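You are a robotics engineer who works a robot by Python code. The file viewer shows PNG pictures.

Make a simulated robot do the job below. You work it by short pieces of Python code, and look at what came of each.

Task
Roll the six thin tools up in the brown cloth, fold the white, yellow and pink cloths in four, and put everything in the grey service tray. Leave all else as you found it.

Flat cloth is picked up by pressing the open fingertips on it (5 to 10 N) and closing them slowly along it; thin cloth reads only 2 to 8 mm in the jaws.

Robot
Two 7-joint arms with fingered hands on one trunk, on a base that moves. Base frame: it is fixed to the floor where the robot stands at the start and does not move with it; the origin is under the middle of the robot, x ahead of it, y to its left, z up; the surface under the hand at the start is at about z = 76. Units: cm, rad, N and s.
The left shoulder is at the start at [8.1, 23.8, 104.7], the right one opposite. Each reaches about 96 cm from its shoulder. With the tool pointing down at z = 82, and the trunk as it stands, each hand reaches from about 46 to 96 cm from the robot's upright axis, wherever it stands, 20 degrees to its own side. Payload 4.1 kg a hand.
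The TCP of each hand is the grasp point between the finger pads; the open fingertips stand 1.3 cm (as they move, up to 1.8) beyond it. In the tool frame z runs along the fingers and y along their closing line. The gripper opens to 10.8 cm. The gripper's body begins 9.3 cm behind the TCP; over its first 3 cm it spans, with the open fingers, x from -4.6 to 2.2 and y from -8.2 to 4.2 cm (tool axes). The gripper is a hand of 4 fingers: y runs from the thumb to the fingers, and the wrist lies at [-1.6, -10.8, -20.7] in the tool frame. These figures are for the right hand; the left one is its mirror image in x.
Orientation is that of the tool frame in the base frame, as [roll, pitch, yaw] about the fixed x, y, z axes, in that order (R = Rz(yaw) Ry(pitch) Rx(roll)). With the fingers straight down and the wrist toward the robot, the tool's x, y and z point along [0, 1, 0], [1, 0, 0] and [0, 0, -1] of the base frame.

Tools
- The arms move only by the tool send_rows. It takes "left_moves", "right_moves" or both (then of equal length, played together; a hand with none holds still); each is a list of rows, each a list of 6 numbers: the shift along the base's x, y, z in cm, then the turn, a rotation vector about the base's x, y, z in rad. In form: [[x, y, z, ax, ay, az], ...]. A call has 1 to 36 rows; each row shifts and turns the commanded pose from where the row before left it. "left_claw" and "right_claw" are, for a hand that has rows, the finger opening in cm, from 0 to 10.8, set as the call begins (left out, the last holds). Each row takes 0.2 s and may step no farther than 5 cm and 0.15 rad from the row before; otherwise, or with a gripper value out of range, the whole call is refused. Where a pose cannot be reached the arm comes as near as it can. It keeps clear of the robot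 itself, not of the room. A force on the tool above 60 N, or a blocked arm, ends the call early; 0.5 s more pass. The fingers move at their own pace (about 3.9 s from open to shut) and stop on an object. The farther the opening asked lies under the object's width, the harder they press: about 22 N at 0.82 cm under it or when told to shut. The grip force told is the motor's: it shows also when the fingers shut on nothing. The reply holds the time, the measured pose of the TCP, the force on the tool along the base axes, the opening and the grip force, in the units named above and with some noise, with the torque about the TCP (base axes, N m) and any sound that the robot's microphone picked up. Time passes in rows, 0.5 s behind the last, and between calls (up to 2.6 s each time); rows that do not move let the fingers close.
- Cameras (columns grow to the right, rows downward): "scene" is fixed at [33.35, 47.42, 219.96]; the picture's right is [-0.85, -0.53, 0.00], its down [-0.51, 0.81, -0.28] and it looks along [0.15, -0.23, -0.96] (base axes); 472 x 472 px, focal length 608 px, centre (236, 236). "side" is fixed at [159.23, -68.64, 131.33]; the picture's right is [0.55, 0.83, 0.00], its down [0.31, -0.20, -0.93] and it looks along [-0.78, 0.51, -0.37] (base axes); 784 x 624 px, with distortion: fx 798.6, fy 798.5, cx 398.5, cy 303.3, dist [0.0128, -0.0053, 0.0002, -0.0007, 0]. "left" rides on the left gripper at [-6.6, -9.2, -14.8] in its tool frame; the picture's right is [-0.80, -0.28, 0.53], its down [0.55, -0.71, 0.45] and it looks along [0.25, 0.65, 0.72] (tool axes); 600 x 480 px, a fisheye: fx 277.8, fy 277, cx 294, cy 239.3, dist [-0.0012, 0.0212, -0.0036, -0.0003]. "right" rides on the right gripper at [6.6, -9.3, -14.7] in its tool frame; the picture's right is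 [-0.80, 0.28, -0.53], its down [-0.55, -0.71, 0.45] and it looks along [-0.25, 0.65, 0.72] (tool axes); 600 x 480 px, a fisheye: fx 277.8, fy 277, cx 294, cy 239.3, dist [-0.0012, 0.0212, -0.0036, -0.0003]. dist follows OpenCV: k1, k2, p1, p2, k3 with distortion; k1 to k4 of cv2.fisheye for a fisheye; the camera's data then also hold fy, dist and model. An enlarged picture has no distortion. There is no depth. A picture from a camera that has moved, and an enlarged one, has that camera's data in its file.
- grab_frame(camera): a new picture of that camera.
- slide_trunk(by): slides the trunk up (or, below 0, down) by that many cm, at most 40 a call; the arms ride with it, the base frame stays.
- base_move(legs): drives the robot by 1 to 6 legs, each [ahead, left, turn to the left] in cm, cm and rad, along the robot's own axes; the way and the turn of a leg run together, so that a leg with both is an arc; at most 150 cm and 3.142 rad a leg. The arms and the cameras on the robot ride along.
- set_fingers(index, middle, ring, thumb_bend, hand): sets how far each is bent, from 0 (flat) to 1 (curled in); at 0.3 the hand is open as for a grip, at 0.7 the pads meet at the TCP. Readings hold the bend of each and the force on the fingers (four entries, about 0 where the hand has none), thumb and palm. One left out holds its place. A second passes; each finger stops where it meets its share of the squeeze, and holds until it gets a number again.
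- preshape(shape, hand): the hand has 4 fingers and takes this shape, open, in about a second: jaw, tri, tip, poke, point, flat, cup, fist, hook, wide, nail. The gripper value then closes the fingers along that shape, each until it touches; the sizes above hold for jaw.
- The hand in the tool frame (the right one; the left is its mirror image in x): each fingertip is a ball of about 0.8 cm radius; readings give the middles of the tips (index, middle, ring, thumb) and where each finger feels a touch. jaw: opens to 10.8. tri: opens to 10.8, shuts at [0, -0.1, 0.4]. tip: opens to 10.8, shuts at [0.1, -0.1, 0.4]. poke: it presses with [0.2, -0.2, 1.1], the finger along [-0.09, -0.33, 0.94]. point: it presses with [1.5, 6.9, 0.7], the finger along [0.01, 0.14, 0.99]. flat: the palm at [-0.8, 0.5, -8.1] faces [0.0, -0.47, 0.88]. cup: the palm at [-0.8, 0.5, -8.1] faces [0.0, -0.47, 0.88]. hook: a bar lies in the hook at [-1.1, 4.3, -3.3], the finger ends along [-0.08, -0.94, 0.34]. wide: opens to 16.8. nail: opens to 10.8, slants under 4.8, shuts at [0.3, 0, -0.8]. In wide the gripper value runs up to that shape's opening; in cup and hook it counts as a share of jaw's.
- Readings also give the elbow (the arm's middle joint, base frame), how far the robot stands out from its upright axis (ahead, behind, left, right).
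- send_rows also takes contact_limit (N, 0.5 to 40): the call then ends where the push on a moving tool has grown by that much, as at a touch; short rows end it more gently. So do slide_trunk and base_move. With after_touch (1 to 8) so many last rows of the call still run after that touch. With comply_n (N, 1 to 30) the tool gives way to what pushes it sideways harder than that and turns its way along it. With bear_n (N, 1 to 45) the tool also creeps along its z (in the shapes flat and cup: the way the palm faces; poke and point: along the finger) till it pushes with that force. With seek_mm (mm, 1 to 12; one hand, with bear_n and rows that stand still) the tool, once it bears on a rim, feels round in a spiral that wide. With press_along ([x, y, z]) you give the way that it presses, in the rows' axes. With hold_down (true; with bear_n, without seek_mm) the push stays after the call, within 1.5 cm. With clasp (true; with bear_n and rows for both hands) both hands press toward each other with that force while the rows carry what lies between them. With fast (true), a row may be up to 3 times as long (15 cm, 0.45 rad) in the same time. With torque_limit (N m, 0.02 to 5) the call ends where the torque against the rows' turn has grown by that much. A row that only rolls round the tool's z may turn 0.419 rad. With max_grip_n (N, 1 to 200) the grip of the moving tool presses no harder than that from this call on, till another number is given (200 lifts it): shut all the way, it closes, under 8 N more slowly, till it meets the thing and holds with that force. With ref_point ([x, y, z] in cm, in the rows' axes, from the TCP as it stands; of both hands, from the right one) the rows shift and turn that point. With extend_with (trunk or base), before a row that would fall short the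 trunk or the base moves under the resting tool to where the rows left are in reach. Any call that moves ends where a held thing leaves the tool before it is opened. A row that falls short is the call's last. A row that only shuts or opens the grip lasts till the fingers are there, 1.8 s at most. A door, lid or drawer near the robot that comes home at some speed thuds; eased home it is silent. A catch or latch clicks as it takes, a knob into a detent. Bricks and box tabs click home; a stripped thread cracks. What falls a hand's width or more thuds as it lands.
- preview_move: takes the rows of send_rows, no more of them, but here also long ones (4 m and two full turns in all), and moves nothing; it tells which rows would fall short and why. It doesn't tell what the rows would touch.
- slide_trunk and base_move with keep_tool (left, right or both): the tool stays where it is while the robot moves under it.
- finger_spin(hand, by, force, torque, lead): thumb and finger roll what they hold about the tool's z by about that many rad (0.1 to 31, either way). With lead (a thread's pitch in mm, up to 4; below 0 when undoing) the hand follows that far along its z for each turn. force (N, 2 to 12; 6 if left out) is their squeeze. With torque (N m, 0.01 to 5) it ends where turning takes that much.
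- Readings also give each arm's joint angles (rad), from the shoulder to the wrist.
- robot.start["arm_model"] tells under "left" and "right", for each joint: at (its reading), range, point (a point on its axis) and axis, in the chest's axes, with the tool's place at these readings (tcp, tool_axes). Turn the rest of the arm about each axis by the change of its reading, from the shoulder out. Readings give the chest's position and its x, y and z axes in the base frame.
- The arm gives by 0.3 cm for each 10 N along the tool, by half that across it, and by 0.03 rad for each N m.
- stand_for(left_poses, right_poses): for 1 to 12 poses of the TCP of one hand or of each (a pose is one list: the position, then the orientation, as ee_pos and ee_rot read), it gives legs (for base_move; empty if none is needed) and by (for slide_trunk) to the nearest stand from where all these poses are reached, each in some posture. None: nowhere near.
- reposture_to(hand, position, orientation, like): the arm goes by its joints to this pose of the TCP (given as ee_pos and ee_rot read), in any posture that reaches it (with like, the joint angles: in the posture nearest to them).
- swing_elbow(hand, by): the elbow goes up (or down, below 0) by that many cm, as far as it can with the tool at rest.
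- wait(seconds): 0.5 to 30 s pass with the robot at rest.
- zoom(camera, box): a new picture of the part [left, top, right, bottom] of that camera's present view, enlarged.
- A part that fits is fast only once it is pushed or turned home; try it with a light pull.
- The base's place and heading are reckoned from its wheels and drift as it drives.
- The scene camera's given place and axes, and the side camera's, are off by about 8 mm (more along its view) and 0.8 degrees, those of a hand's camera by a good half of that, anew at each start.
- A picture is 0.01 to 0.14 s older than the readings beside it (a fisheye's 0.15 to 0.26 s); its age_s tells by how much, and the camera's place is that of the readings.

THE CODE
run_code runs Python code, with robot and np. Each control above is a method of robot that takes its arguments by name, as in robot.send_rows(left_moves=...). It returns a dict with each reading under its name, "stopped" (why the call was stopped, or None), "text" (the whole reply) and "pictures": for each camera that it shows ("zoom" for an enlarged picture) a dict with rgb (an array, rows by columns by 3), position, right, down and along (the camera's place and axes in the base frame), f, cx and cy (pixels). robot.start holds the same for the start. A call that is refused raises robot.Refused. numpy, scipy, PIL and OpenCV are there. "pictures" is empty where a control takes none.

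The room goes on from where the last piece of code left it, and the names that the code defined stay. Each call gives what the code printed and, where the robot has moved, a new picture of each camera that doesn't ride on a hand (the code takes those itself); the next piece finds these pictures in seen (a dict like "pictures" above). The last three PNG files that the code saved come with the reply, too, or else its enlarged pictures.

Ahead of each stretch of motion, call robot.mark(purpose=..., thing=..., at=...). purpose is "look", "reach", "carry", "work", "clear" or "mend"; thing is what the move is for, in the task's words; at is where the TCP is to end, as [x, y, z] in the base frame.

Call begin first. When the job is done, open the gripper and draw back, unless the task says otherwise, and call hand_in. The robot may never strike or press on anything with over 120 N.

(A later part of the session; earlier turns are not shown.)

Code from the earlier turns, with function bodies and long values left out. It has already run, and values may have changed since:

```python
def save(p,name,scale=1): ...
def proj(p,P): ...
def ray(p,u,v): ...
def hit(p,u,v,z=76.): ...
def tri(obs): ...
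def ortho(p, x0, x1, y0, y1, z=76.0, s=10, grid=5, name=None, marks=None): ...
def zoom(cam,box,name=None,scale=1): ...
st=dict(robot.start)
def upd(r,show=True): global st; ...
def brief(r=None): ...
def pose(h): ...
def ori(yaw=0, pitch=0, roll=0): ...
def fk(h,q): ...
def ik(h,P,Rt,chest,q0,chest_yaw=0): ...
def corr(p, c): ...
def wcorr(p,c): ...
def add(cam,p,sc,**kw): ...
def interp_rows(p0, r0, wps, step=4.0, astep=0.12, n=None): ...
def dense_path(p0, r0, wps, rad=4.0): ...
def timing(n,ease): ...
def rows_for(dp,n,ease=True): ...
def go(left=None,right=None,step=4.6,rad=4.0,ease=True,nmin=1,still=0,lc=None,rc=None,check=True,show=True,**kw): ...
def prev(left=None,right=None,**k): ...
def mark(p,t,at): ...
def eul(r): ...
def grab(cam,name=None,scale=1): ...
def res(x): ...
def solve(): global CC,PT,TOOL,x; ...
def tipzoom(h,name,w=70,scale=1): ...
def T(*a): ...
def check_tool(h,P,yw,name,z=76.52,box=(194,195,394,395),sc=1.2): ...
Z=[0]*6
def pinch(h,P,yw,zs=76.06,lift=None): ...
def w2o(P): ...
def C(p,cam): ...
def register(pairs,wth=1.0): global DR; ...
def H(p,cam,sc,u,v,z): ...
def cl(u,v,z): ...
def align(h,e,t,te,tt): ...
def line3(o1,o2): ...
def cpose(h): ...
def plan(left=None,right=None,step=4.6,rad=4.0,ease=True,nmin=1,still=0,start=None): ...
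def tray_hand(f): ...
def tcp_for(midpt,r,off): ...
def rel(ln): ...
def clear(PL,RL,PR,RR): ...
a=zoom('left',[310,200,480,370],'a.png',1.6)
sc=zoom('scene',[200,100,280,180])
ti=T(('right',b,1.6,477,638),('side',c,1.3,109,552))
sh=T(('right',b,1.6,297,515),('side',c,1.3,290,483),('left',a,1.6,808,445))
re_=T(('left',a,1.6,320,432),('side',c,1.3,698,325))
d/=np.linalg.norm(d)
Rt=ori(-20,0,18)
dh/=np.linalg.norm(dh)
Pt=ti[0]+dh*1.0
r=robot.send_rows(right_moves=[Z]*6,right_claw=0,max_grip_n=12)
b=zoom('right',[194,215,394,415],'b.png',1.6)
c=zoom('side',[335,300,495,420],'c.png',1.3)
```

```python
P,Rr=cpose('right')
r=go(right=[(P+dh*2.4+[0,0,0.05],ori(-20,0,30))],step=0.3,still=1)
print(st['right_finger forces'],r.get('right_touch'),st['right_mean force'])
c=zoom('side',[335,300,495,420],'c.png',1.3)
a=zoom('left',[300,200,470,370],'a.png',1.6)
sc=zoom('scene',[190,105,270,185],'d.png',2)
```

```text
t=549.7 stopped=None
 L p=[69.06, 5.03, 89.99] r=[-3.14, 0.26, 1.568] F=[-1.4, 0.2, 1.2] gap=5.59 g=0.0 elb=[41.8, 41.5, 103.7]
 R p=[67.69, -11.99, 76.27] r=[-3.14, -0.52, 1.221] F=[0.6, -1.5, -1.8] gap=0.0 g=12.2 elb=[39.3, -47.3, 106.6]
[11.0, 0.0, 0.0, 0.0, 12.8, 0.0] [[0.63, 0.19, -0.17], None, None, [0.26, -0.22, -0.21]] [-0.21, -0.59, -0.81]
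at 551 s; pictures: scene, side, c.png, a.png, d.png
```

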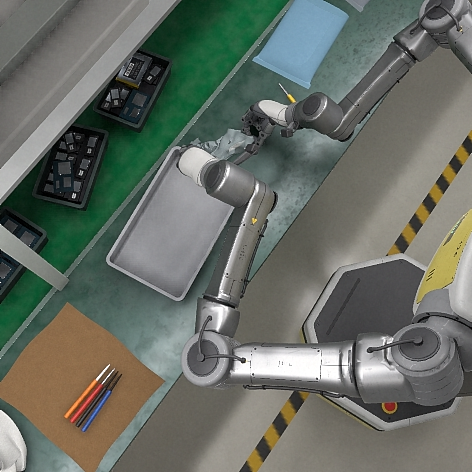

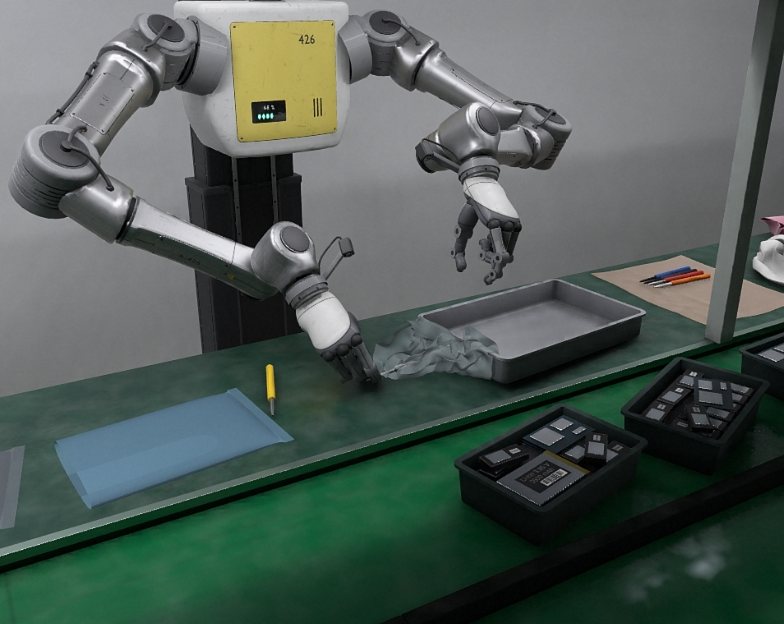

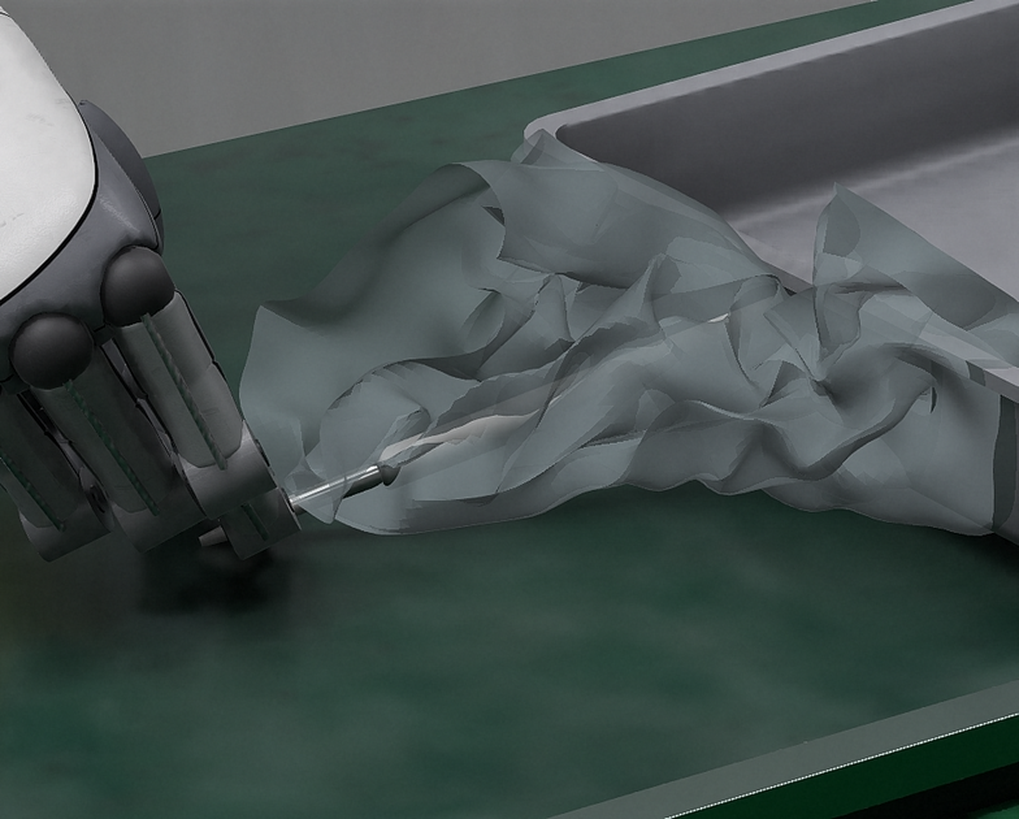

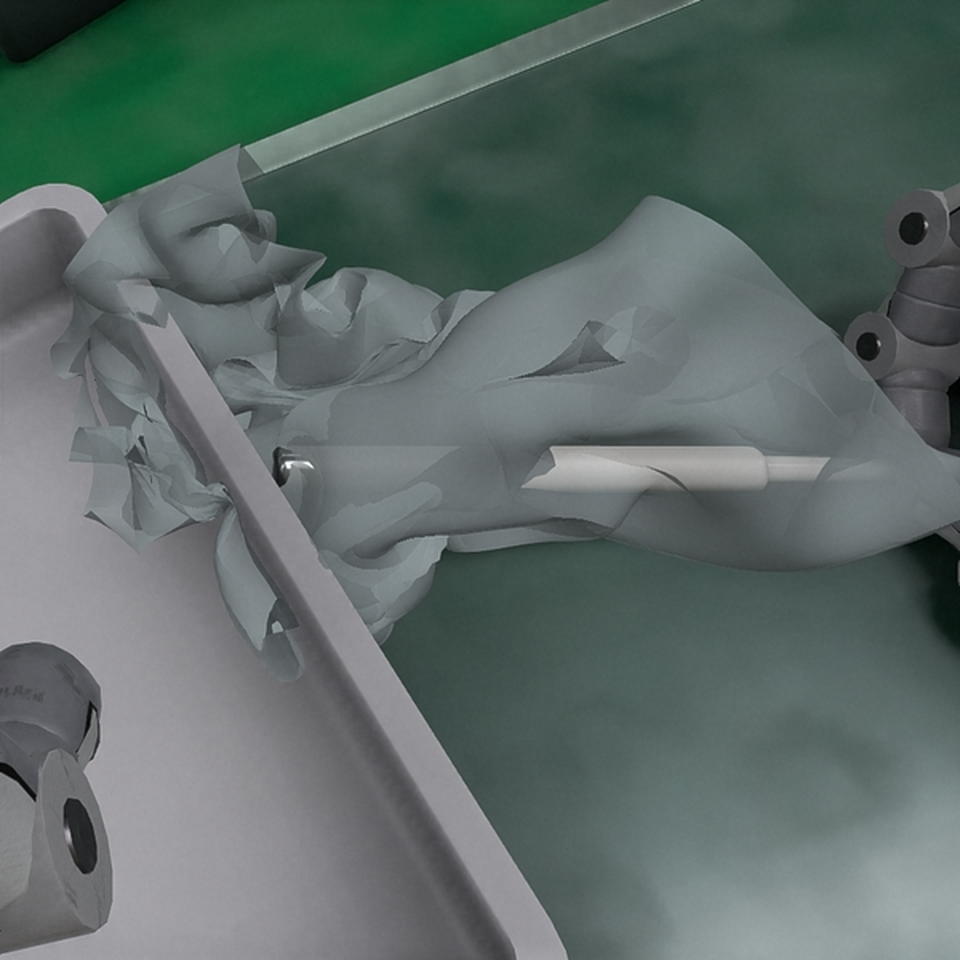

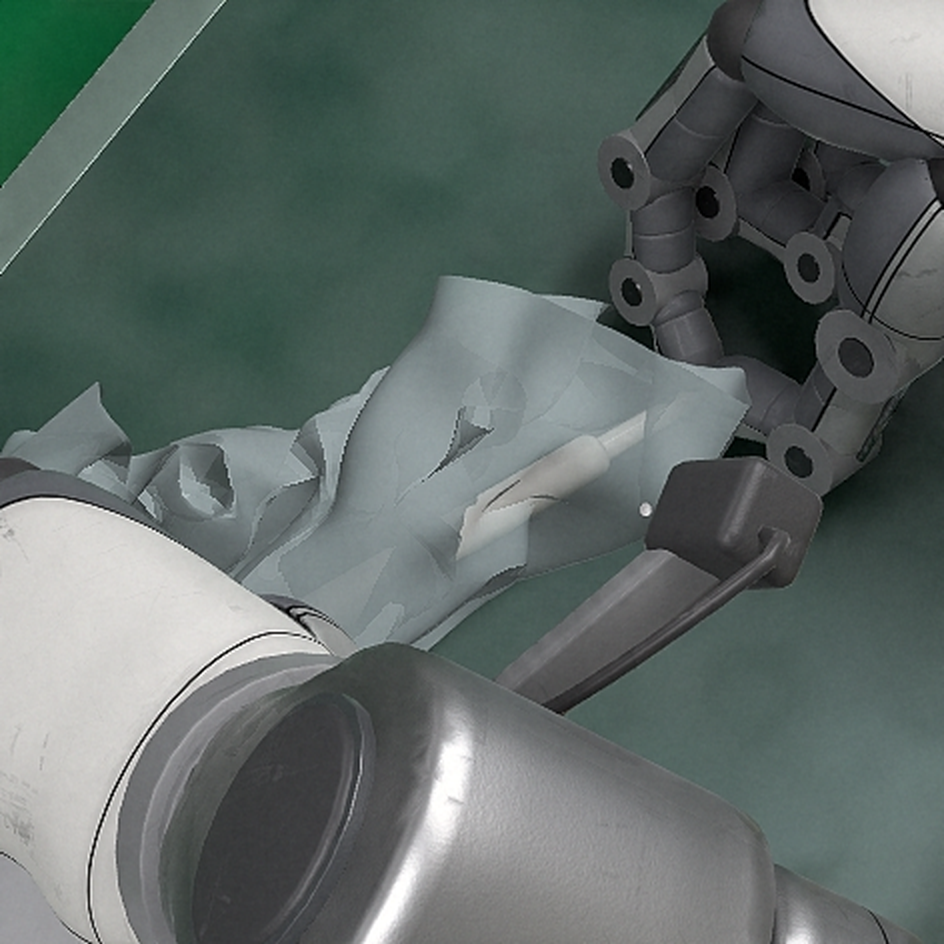

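```python
P,Rr=pose('right')
G=P+Rr.apply([0.4,0,-0.19]); print('grip',G)
sh=T(('side',c,1.3,384,473),('left',a,1.6,767,468)); print('sh',sh)
for z in (79.5,80,80.5,81,81.5): Q=H(a,'left',1.6,278,467,z); print(Q.round(2),np.linalg.norm(Q-sh[0]).round(2))
print('rim',H(a,'left',1.6,240,430,80.6),H(a,'left',1.6,450,760,80.6))
a2=zoom('left',[325,260,385,320],'a.png',1.6)
c2=zoom('side',[425,325,485,370],'c.png',1.3)
b=zoom('right',[60,120,300,360],'b.png',1.6)
```

```text
grip [ 67.77689325 -11.75268726  76.63363749]
sh (array([68.69, -9.08, 77.5 ]), array([0.19, 0.19]))
[72.14  0.32 79.5 ] 10.21
[71.91  0.36 80.  ] 10.29
[71.68  0.41 80.5 ] 10.39
[71.46  0.45 81.  ] 10.52
[71.23  0.49 81.5 ] 10.68
rim [72.80475308  0.78992528 80.6       ] [6.50658935e+01 8.03868625e-02 8.06000000e+01]
at 554 s; pictures: a.png, c.png, b.png
```

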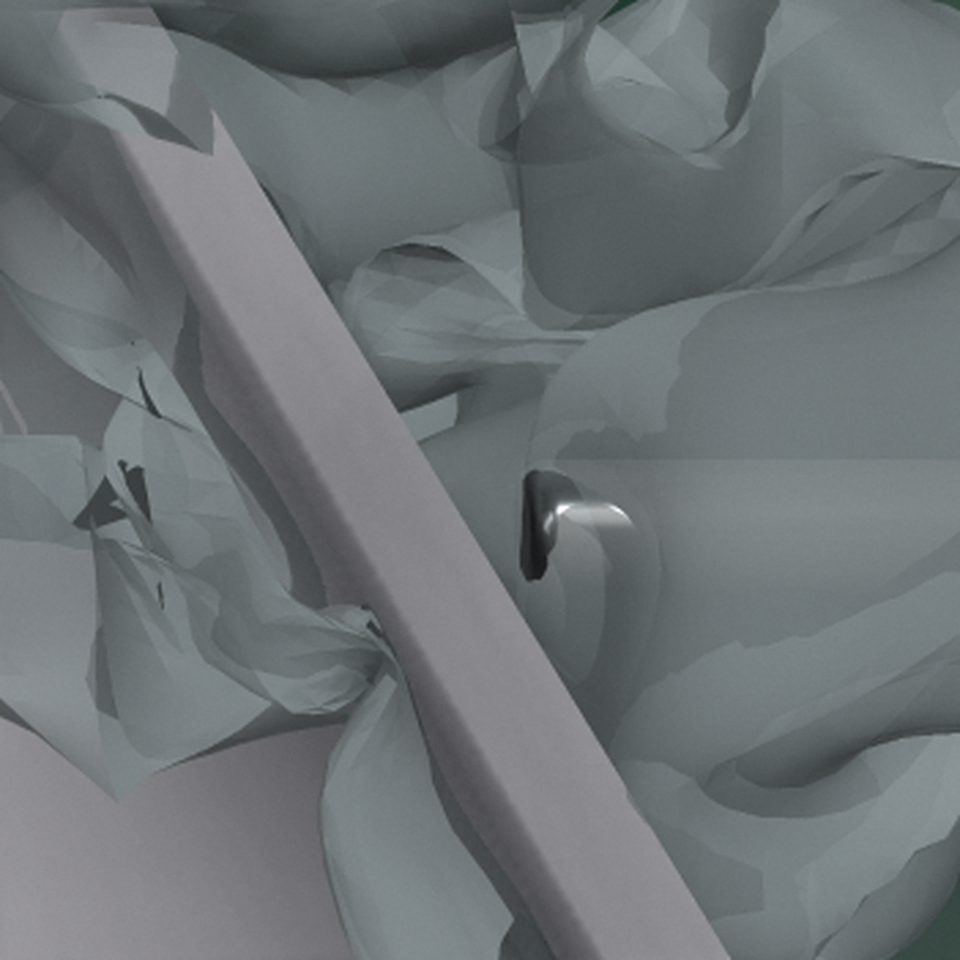

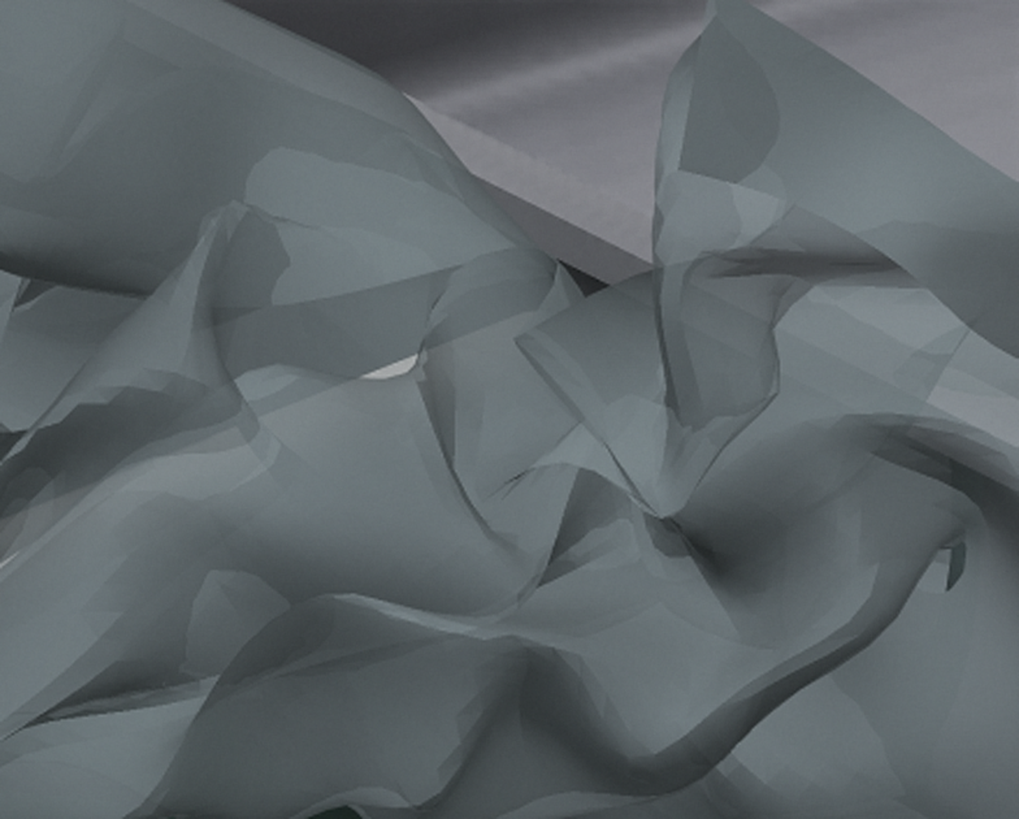

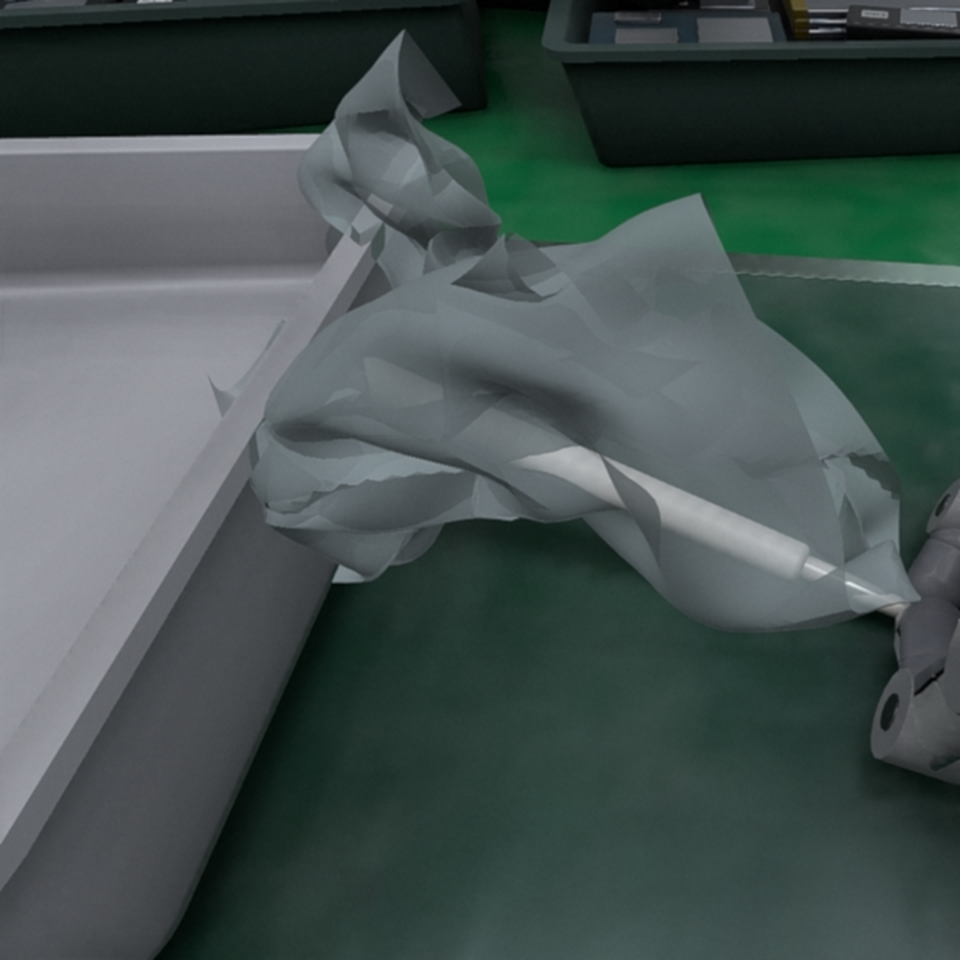

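```python
r=go(right=[([66.2,-14.0,76.35],ori(-24,0,26)),([63.6,-13.3,76.35],ori(-37,0,26)),([61.6,-11.3,76.35],ori(-52,0,26))],step=0.5,rad=1.2,still=1)
print(st['right_finger forces'],r.get('right_touch'),st['right_wrist_force'])
c=zoom('side',[335,300,495,420],'c.png',1.3)
a=zoom('left',[300,200,500,400],'a.png',1.6)
sc=zoom('scene',[190,105,280,195],'d.png',2)
```

```text
t=563.6 stopped=None
 L p=[69.05, 5.07, 90.01] r=[-3.14, 0.26, 1.568] F=[-0.5, -0.5, 1.6] gap=5.59 g=0.1 elb=[41.8, 41.5, 103.8]
 R p=[61.51, -11.2, 76.41] r=[3.139, -0.457, 0.664] F=[0.8, 0.2, -2.9] gap=0.0 g=11.5 elb=[39.0, -41.9, 99.5]
[10.6, 0.1, 0.0, 0.1, 11.4, 0.0] [[0.29, 0.22, -0.22], None, None, [0.57, -0.22, -0.1]] [0.8, 0.2, -2.9]
at 565 s; pictures: scene, side, c.png, a.png, d.png
```

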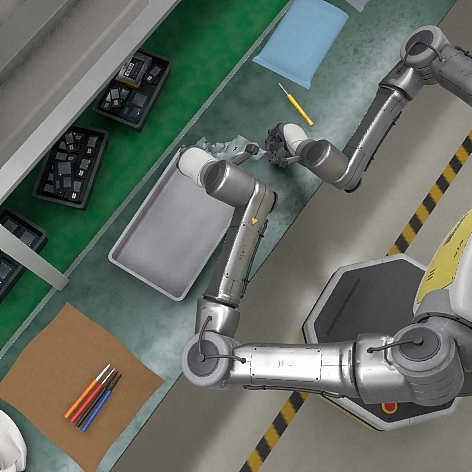

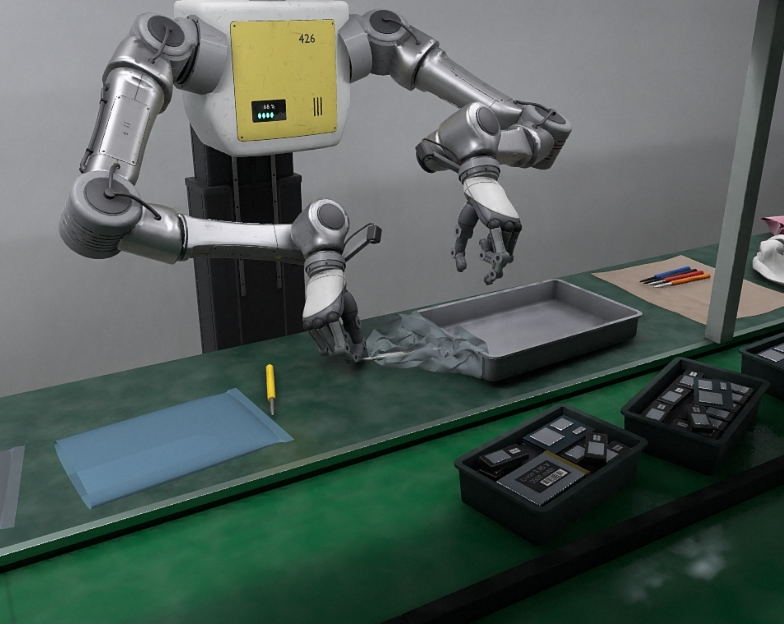

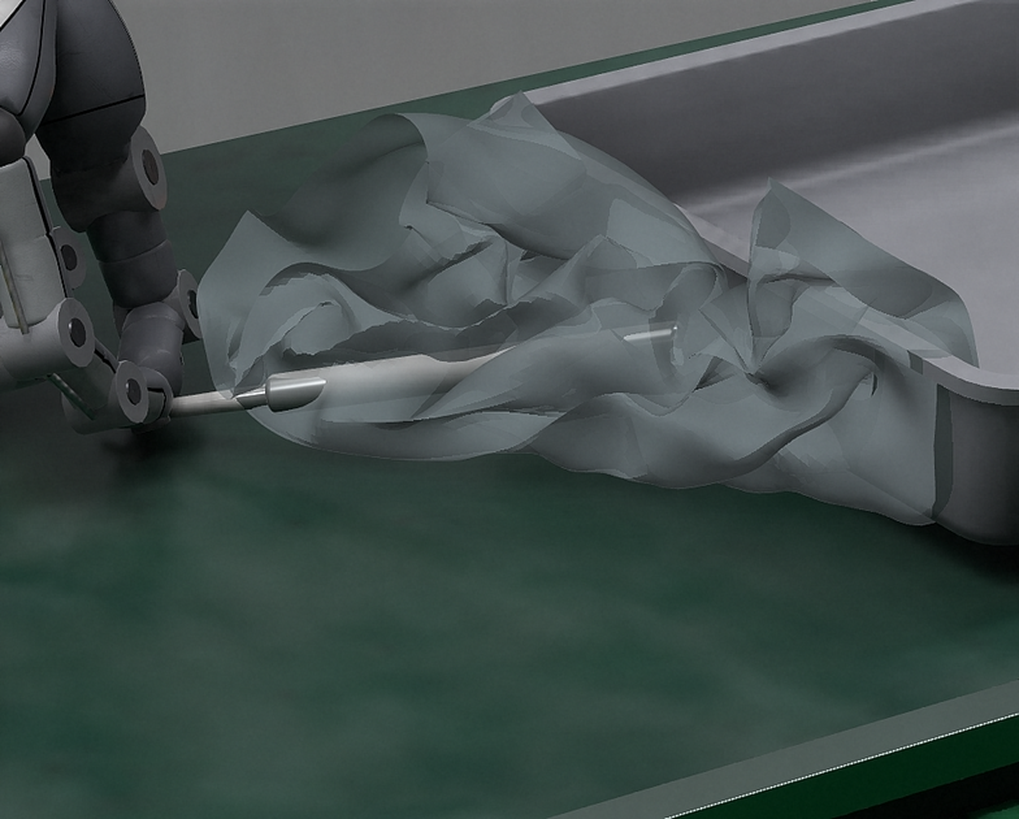

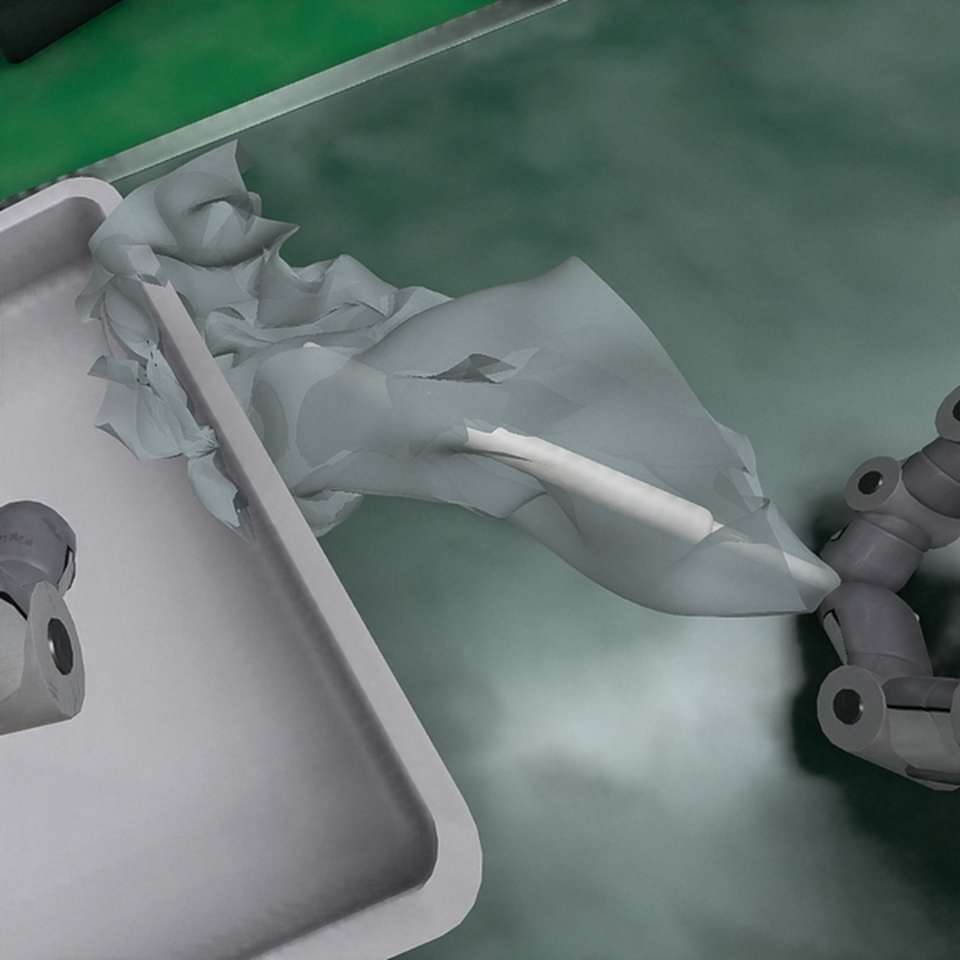

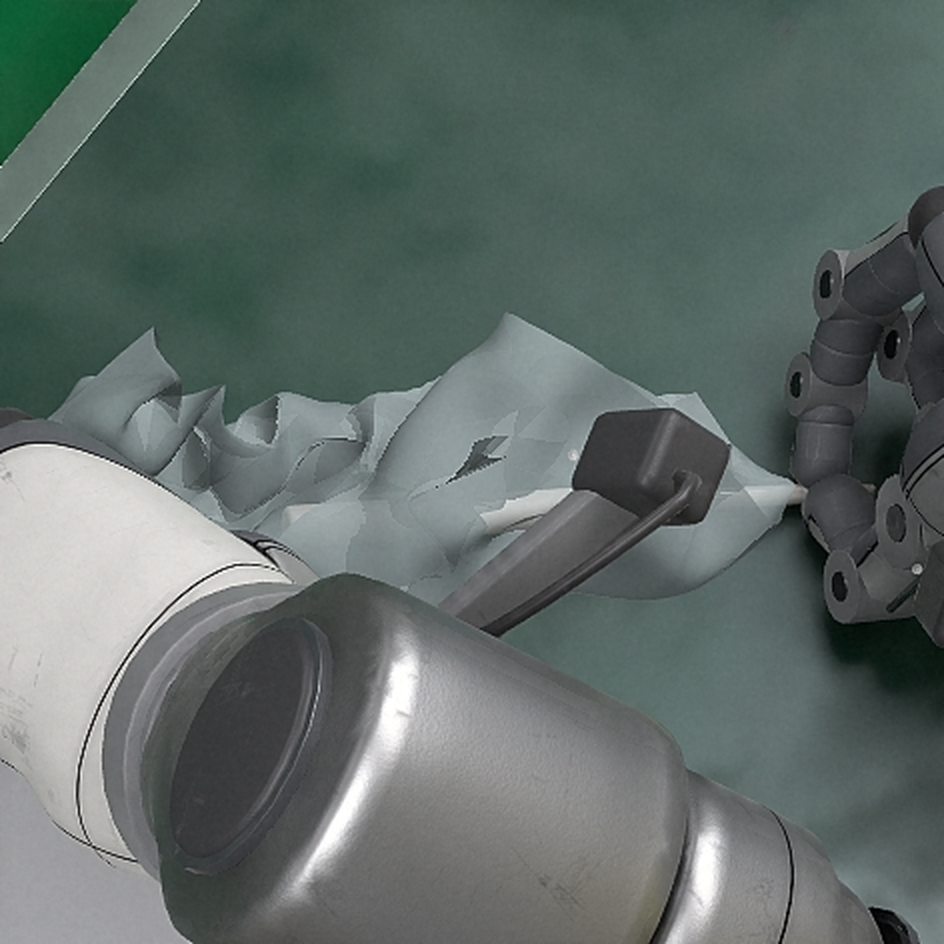

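```python
r=go(right=[([64.5,-13.6,76.4],ori(-32,0,28)),([68.6,-14.3,76.4],ori(-10,0,32))],left=[([69.5,-1,90],ori(0,0,-20))],step=0.7,rad=2,still=1)
print(st['right_finger forces'],r.get('right_touch'),st['right_wrist_force'])
c=zoom('side',[335,300,495,420],'c.png',1.3)
a=zoom('left',[260,170,480,390],'a.png',1.6)
b=zoom('right',[80,120,320,360],'b.png',1.6)
```

```text
t=567.8 stopped=None
 L p=[69.51, -1.14, 89.93] r=[3.138, 0.349, 1.566] F=[-0.1, 2.0, 1.4] gap=5.59 g=0.0 elb=[43.1, 37.4, 102.3]
 R p=[68.59, -14.32, 76.43] r=[-3.142, -0.559, 1.401] F=[-0.1, 0.1, -2.0] gap=0.0 g=12.0 elb=[37.4, -49.6, 107.4]
[10.5, 0.1, 0.0, 0.0, 12.5, 0.0] [[0.47, 0.21, -0.14], None, None, [0.45, -0.23, -0.24]] [-0.1, 0.1, -2.0]
at 569 s; pictures: scene, side, c.png, a.png, b.png
```

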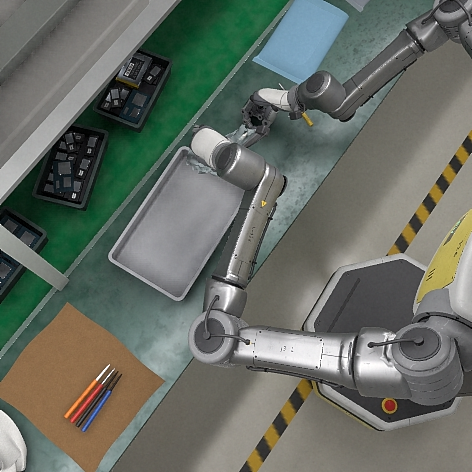

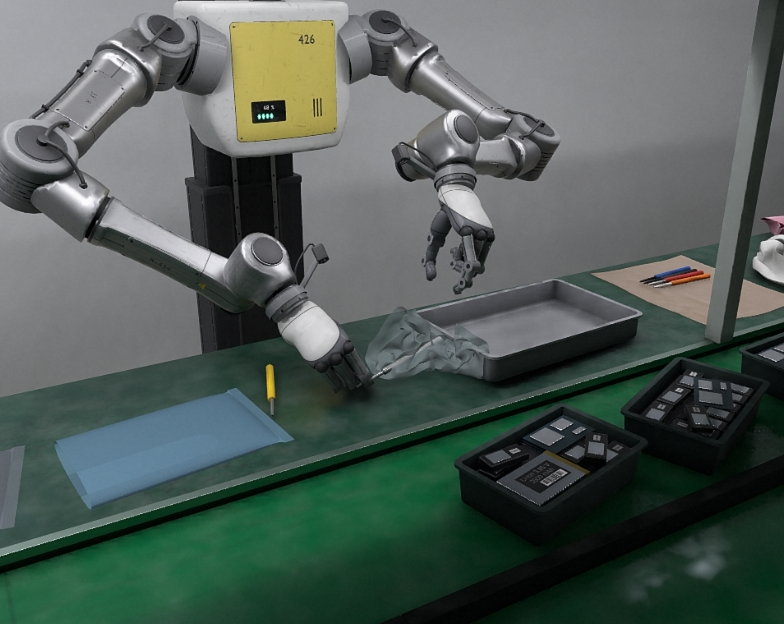

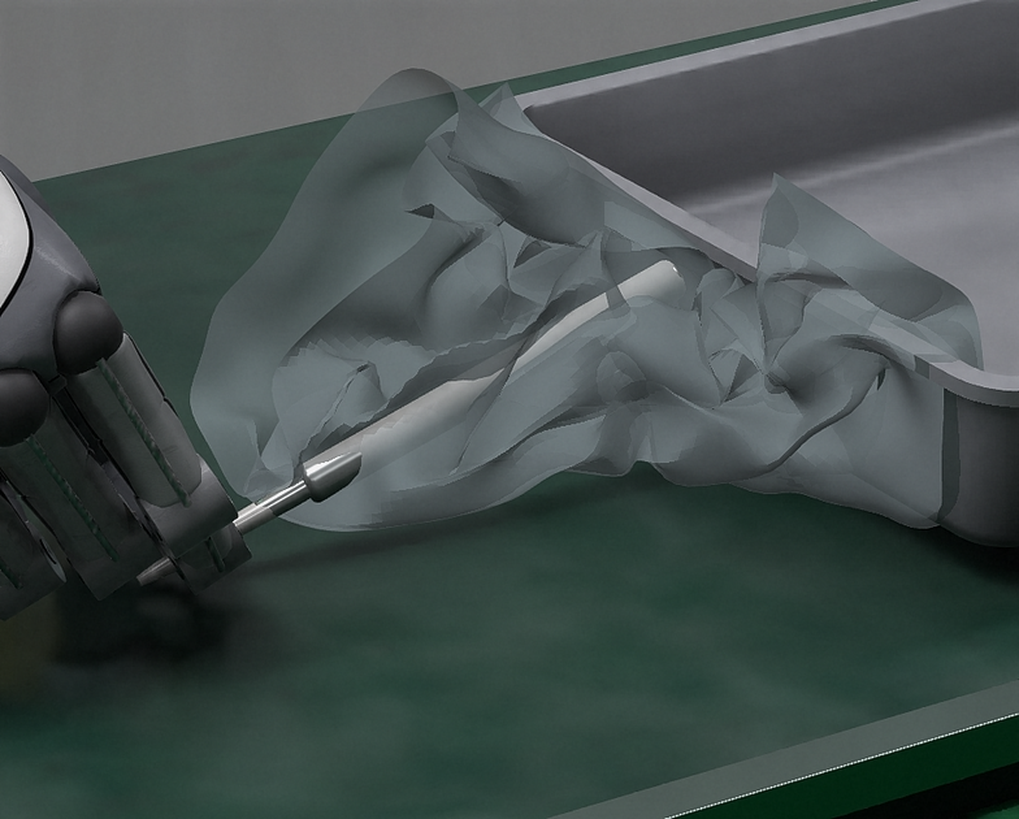

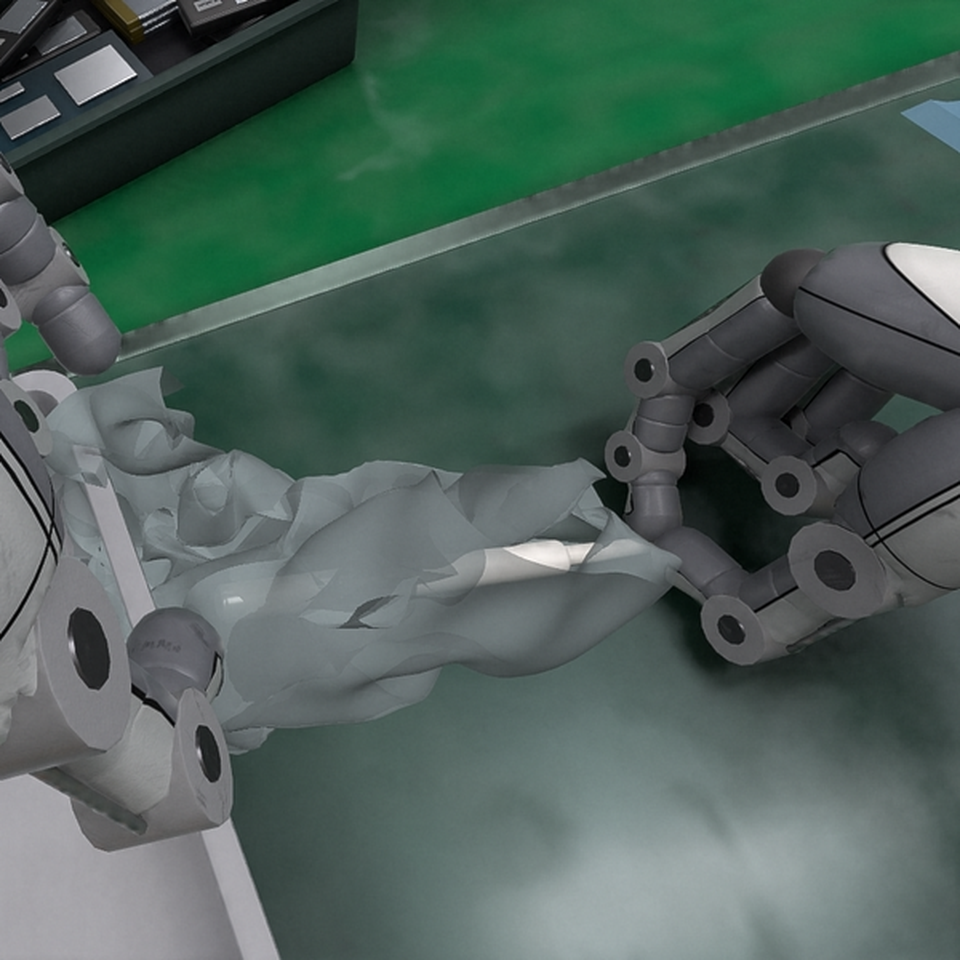

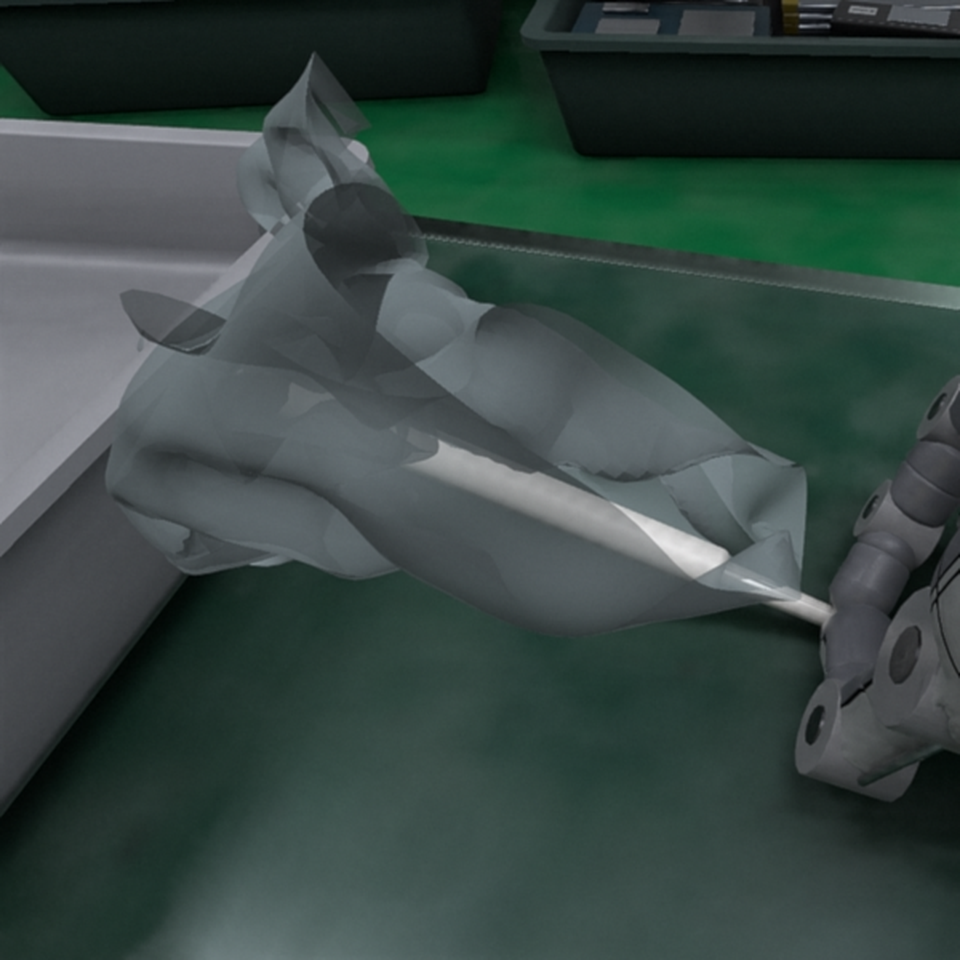

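```python
re_=T(('left',a,1.6,222,604),('side',c,1.3,674,277)); print('rear',re_)
P,Rr=pose('right'); G=P+Rr.apply([0.45,0,-0.19]); print(G)
d=re_[0]-G; print(np.linalg.norm(d)); d/=np.linalg.norm(d); print(d,np.degrees(np.arctan2(-d[0],d[1])),np.degrees(np.arcsin(d[2])))
print('rim',H(a,'left',1.6,130,540,80.6),H(a,'left',1.6,260,900,80.6))
```

```text
rear (array([69.98, -1.55, 81.21]), array([0.03, 0.03]))
[ 68.6373635  -14.04328487  76.82973171]
13.306824941467868
[0.10089834 0.93886295 0.32917456] -6.133957833779573 19.218682526755295
rim [72.98082154  0.35451337 80.6       ] [ 6.34301868e+01 -2.72607844e-02  8.06000000e+01]
at 569 s; pictures: none, as the robot has not moved
```

```python
r=robot.send_rows(right_moves=[Z]*2,right_claw=0,max_grip_n=25); upd(r)
r=go(right=[([68.65,-13.3,77.7],ori(-8,0,48))],step=0.25,nmin=8,still=1)
print(st['right_finger forces'],r.get('right_touch'),st['right_wrist_force'])
c=zoom('side',[335,300,495,420],'c.png',1.3)
a=zoom('left',[260,170,480,390],'a.png',1.6)
b=zoom('right',[80,120,320,360],'b.png',1.6)
```

```text
t=569.4 stopped=None
 L p=[69.52, -1.09, 89.93] r=[3.138, 0.349, 1.566] F=[-0.1, 1.9, 1.4] gap=5.59 g=0.1 elb=[43.1, 37.4, 102.3]
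 R p=[68.59, -14.31, 76.44] r=[3.142, -0.56, 1.4] F=[-0.2, 0.1, -1.8] gap=0.0 g=21.8 elb=[37.4, -49.6, 107.3]
t=571.7 stopped=None
 L p=[69.53, -1.1, 89.93] r=[3.138, 0.347, 1.566] F=[-0.1, 1.9, 1.6] gap=5.59 g=0.1 elb=[43.1, 37.4, 102.3]
 R p=[68.71, -13.34, 77.62] r=[3.141, -0.836, 1.43] F=[0.3, -1.0, -3.7] gap=0.0 g=21.9 elb=[32.5, -50.4, 101.5]
[23.0, 0.1, 0.0, 0.0, 23.7, 0.1] [[0.5, 0.21, -0.23], None, None, [0.5, -0.17, -0.29]] [0.3, -1.0, -3.7]
at 573 s; pictures: scene, side, c.png, a.png, b.png
```

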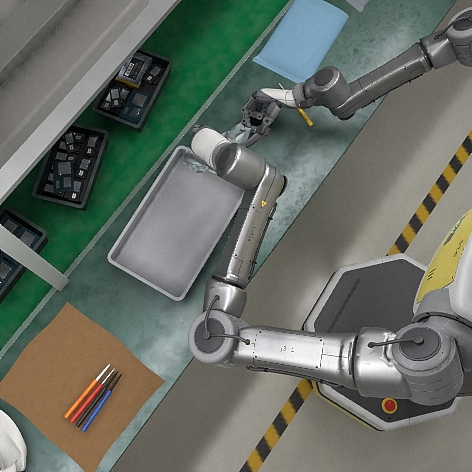

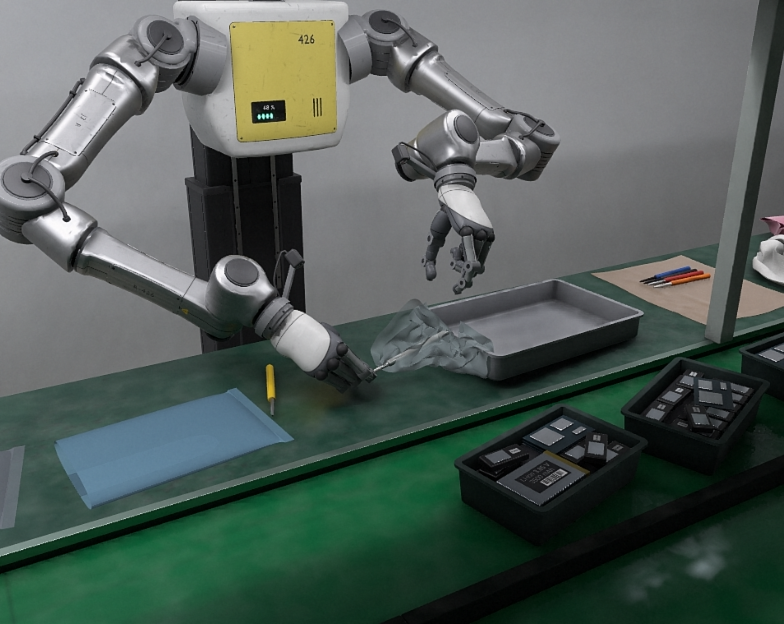

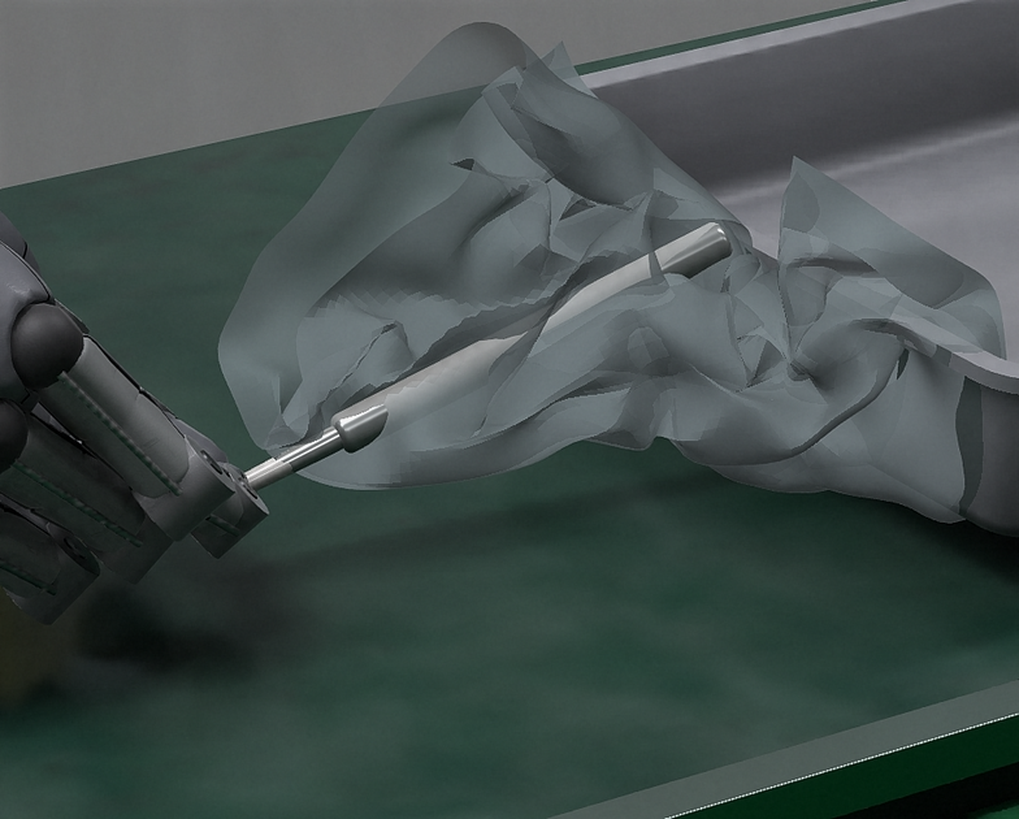

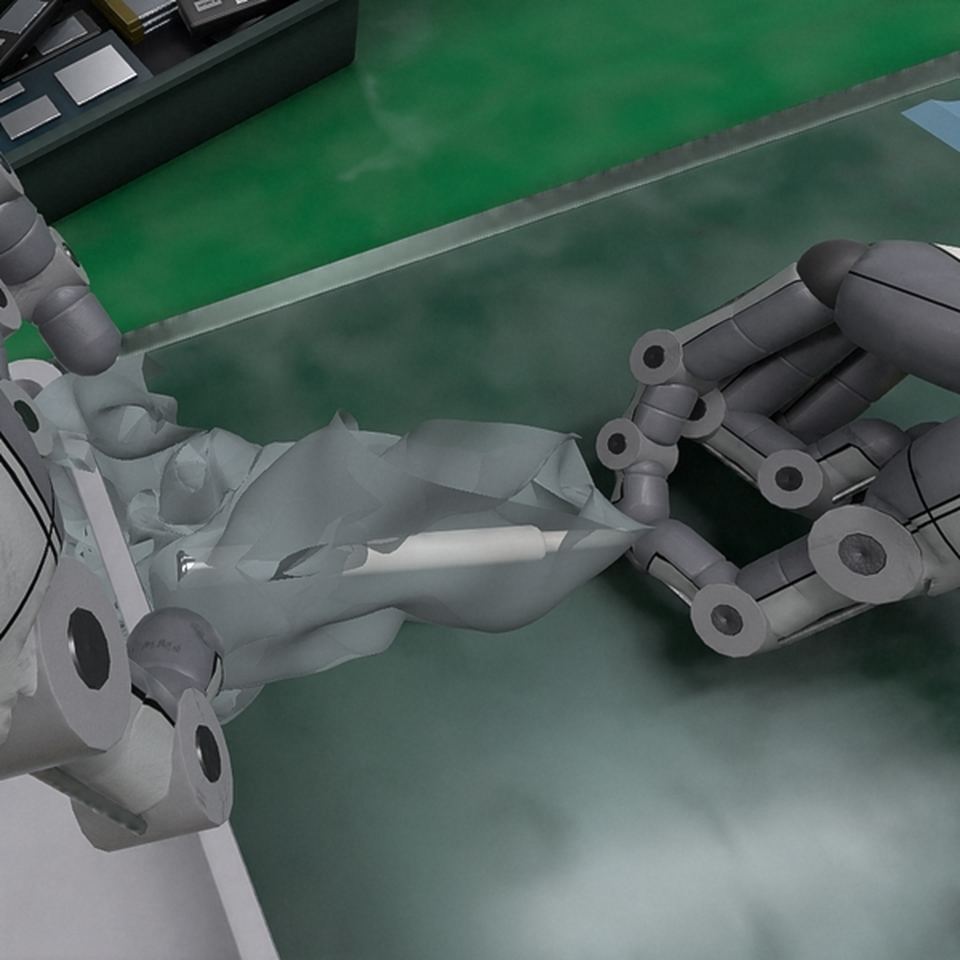

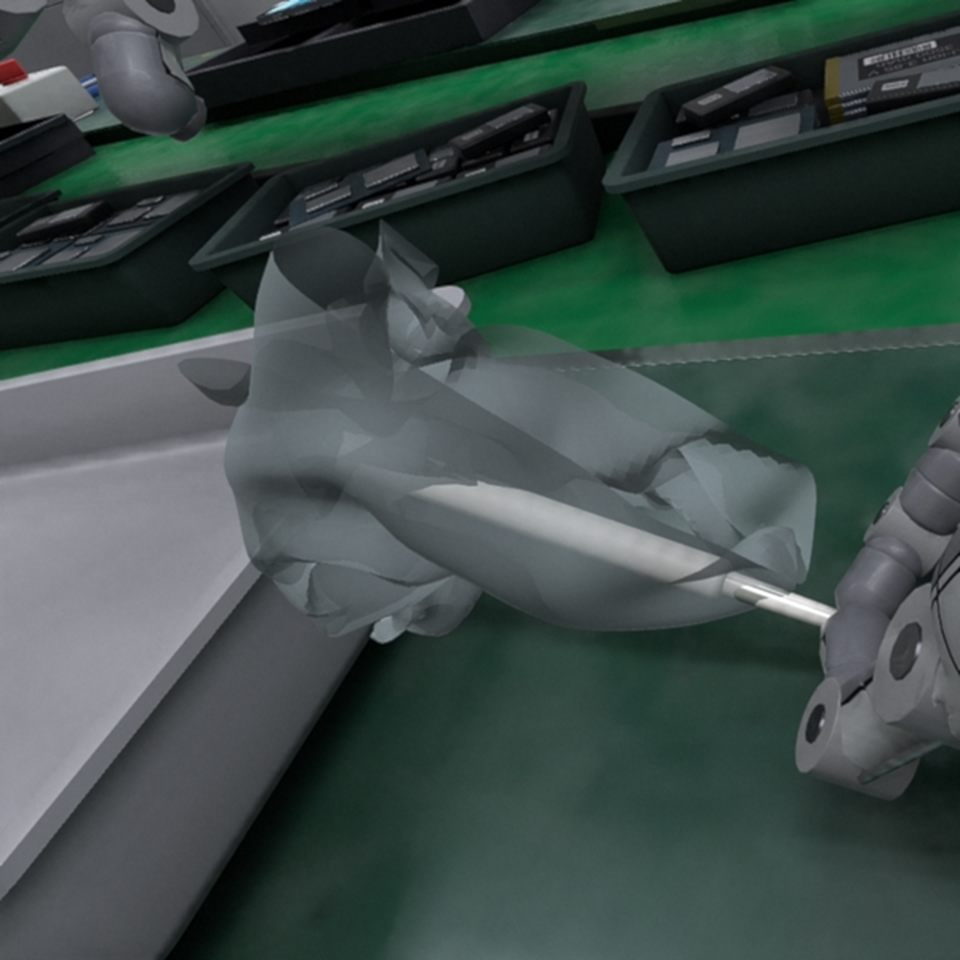

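```python
print('rear',T(('left',a,1.6,180,565),('side',c,1.3,724,240)))
r=go(right=[([68.0,-10.0,77.9],ori(-20,0,52))],step=0.3,nmin=8,still=1)
print(st['right_finger forces'],r.get('right_touch'),st['right_wrist_force'])
c=zoom('side',[355,295,515,415],'c.png',1.3)
a=zoom('left',[230,200,450,420],'a.png',1.6)
b=zoom('right',[80,120,320,360],'b.png',1.6)
```

```text
rear (array([70.94, -0.86, 82.37]), array([0.06, 0.06]))
t=578.7 stopped=None
 L p=[69.53, -1.1, 89.93] r=[3.138, 0.349, 1.566] F=[-0.1, 1.8, 1.6] gap=5.59 g=0.0 elb=[43.1, 37.4, 102.3]
 R p=[68.0, -9.96, 77.88] r=[-3.139, -0.908, 1.221] F=[0.5, -2.2, -3.8] gap=0.0 g=22.2 elb=[30.6, -47.9, 96.4]
[25.0, 0.0, 0.1, 0.2, 23.3, 0.0] [[0.65, 0.2, -0.11], None, None, [0.48, -0.15, -0.21]] [0.5, -2.2, -3.8]
at 580 s; pictures: scene, side, c.png, a.png, b.png
```

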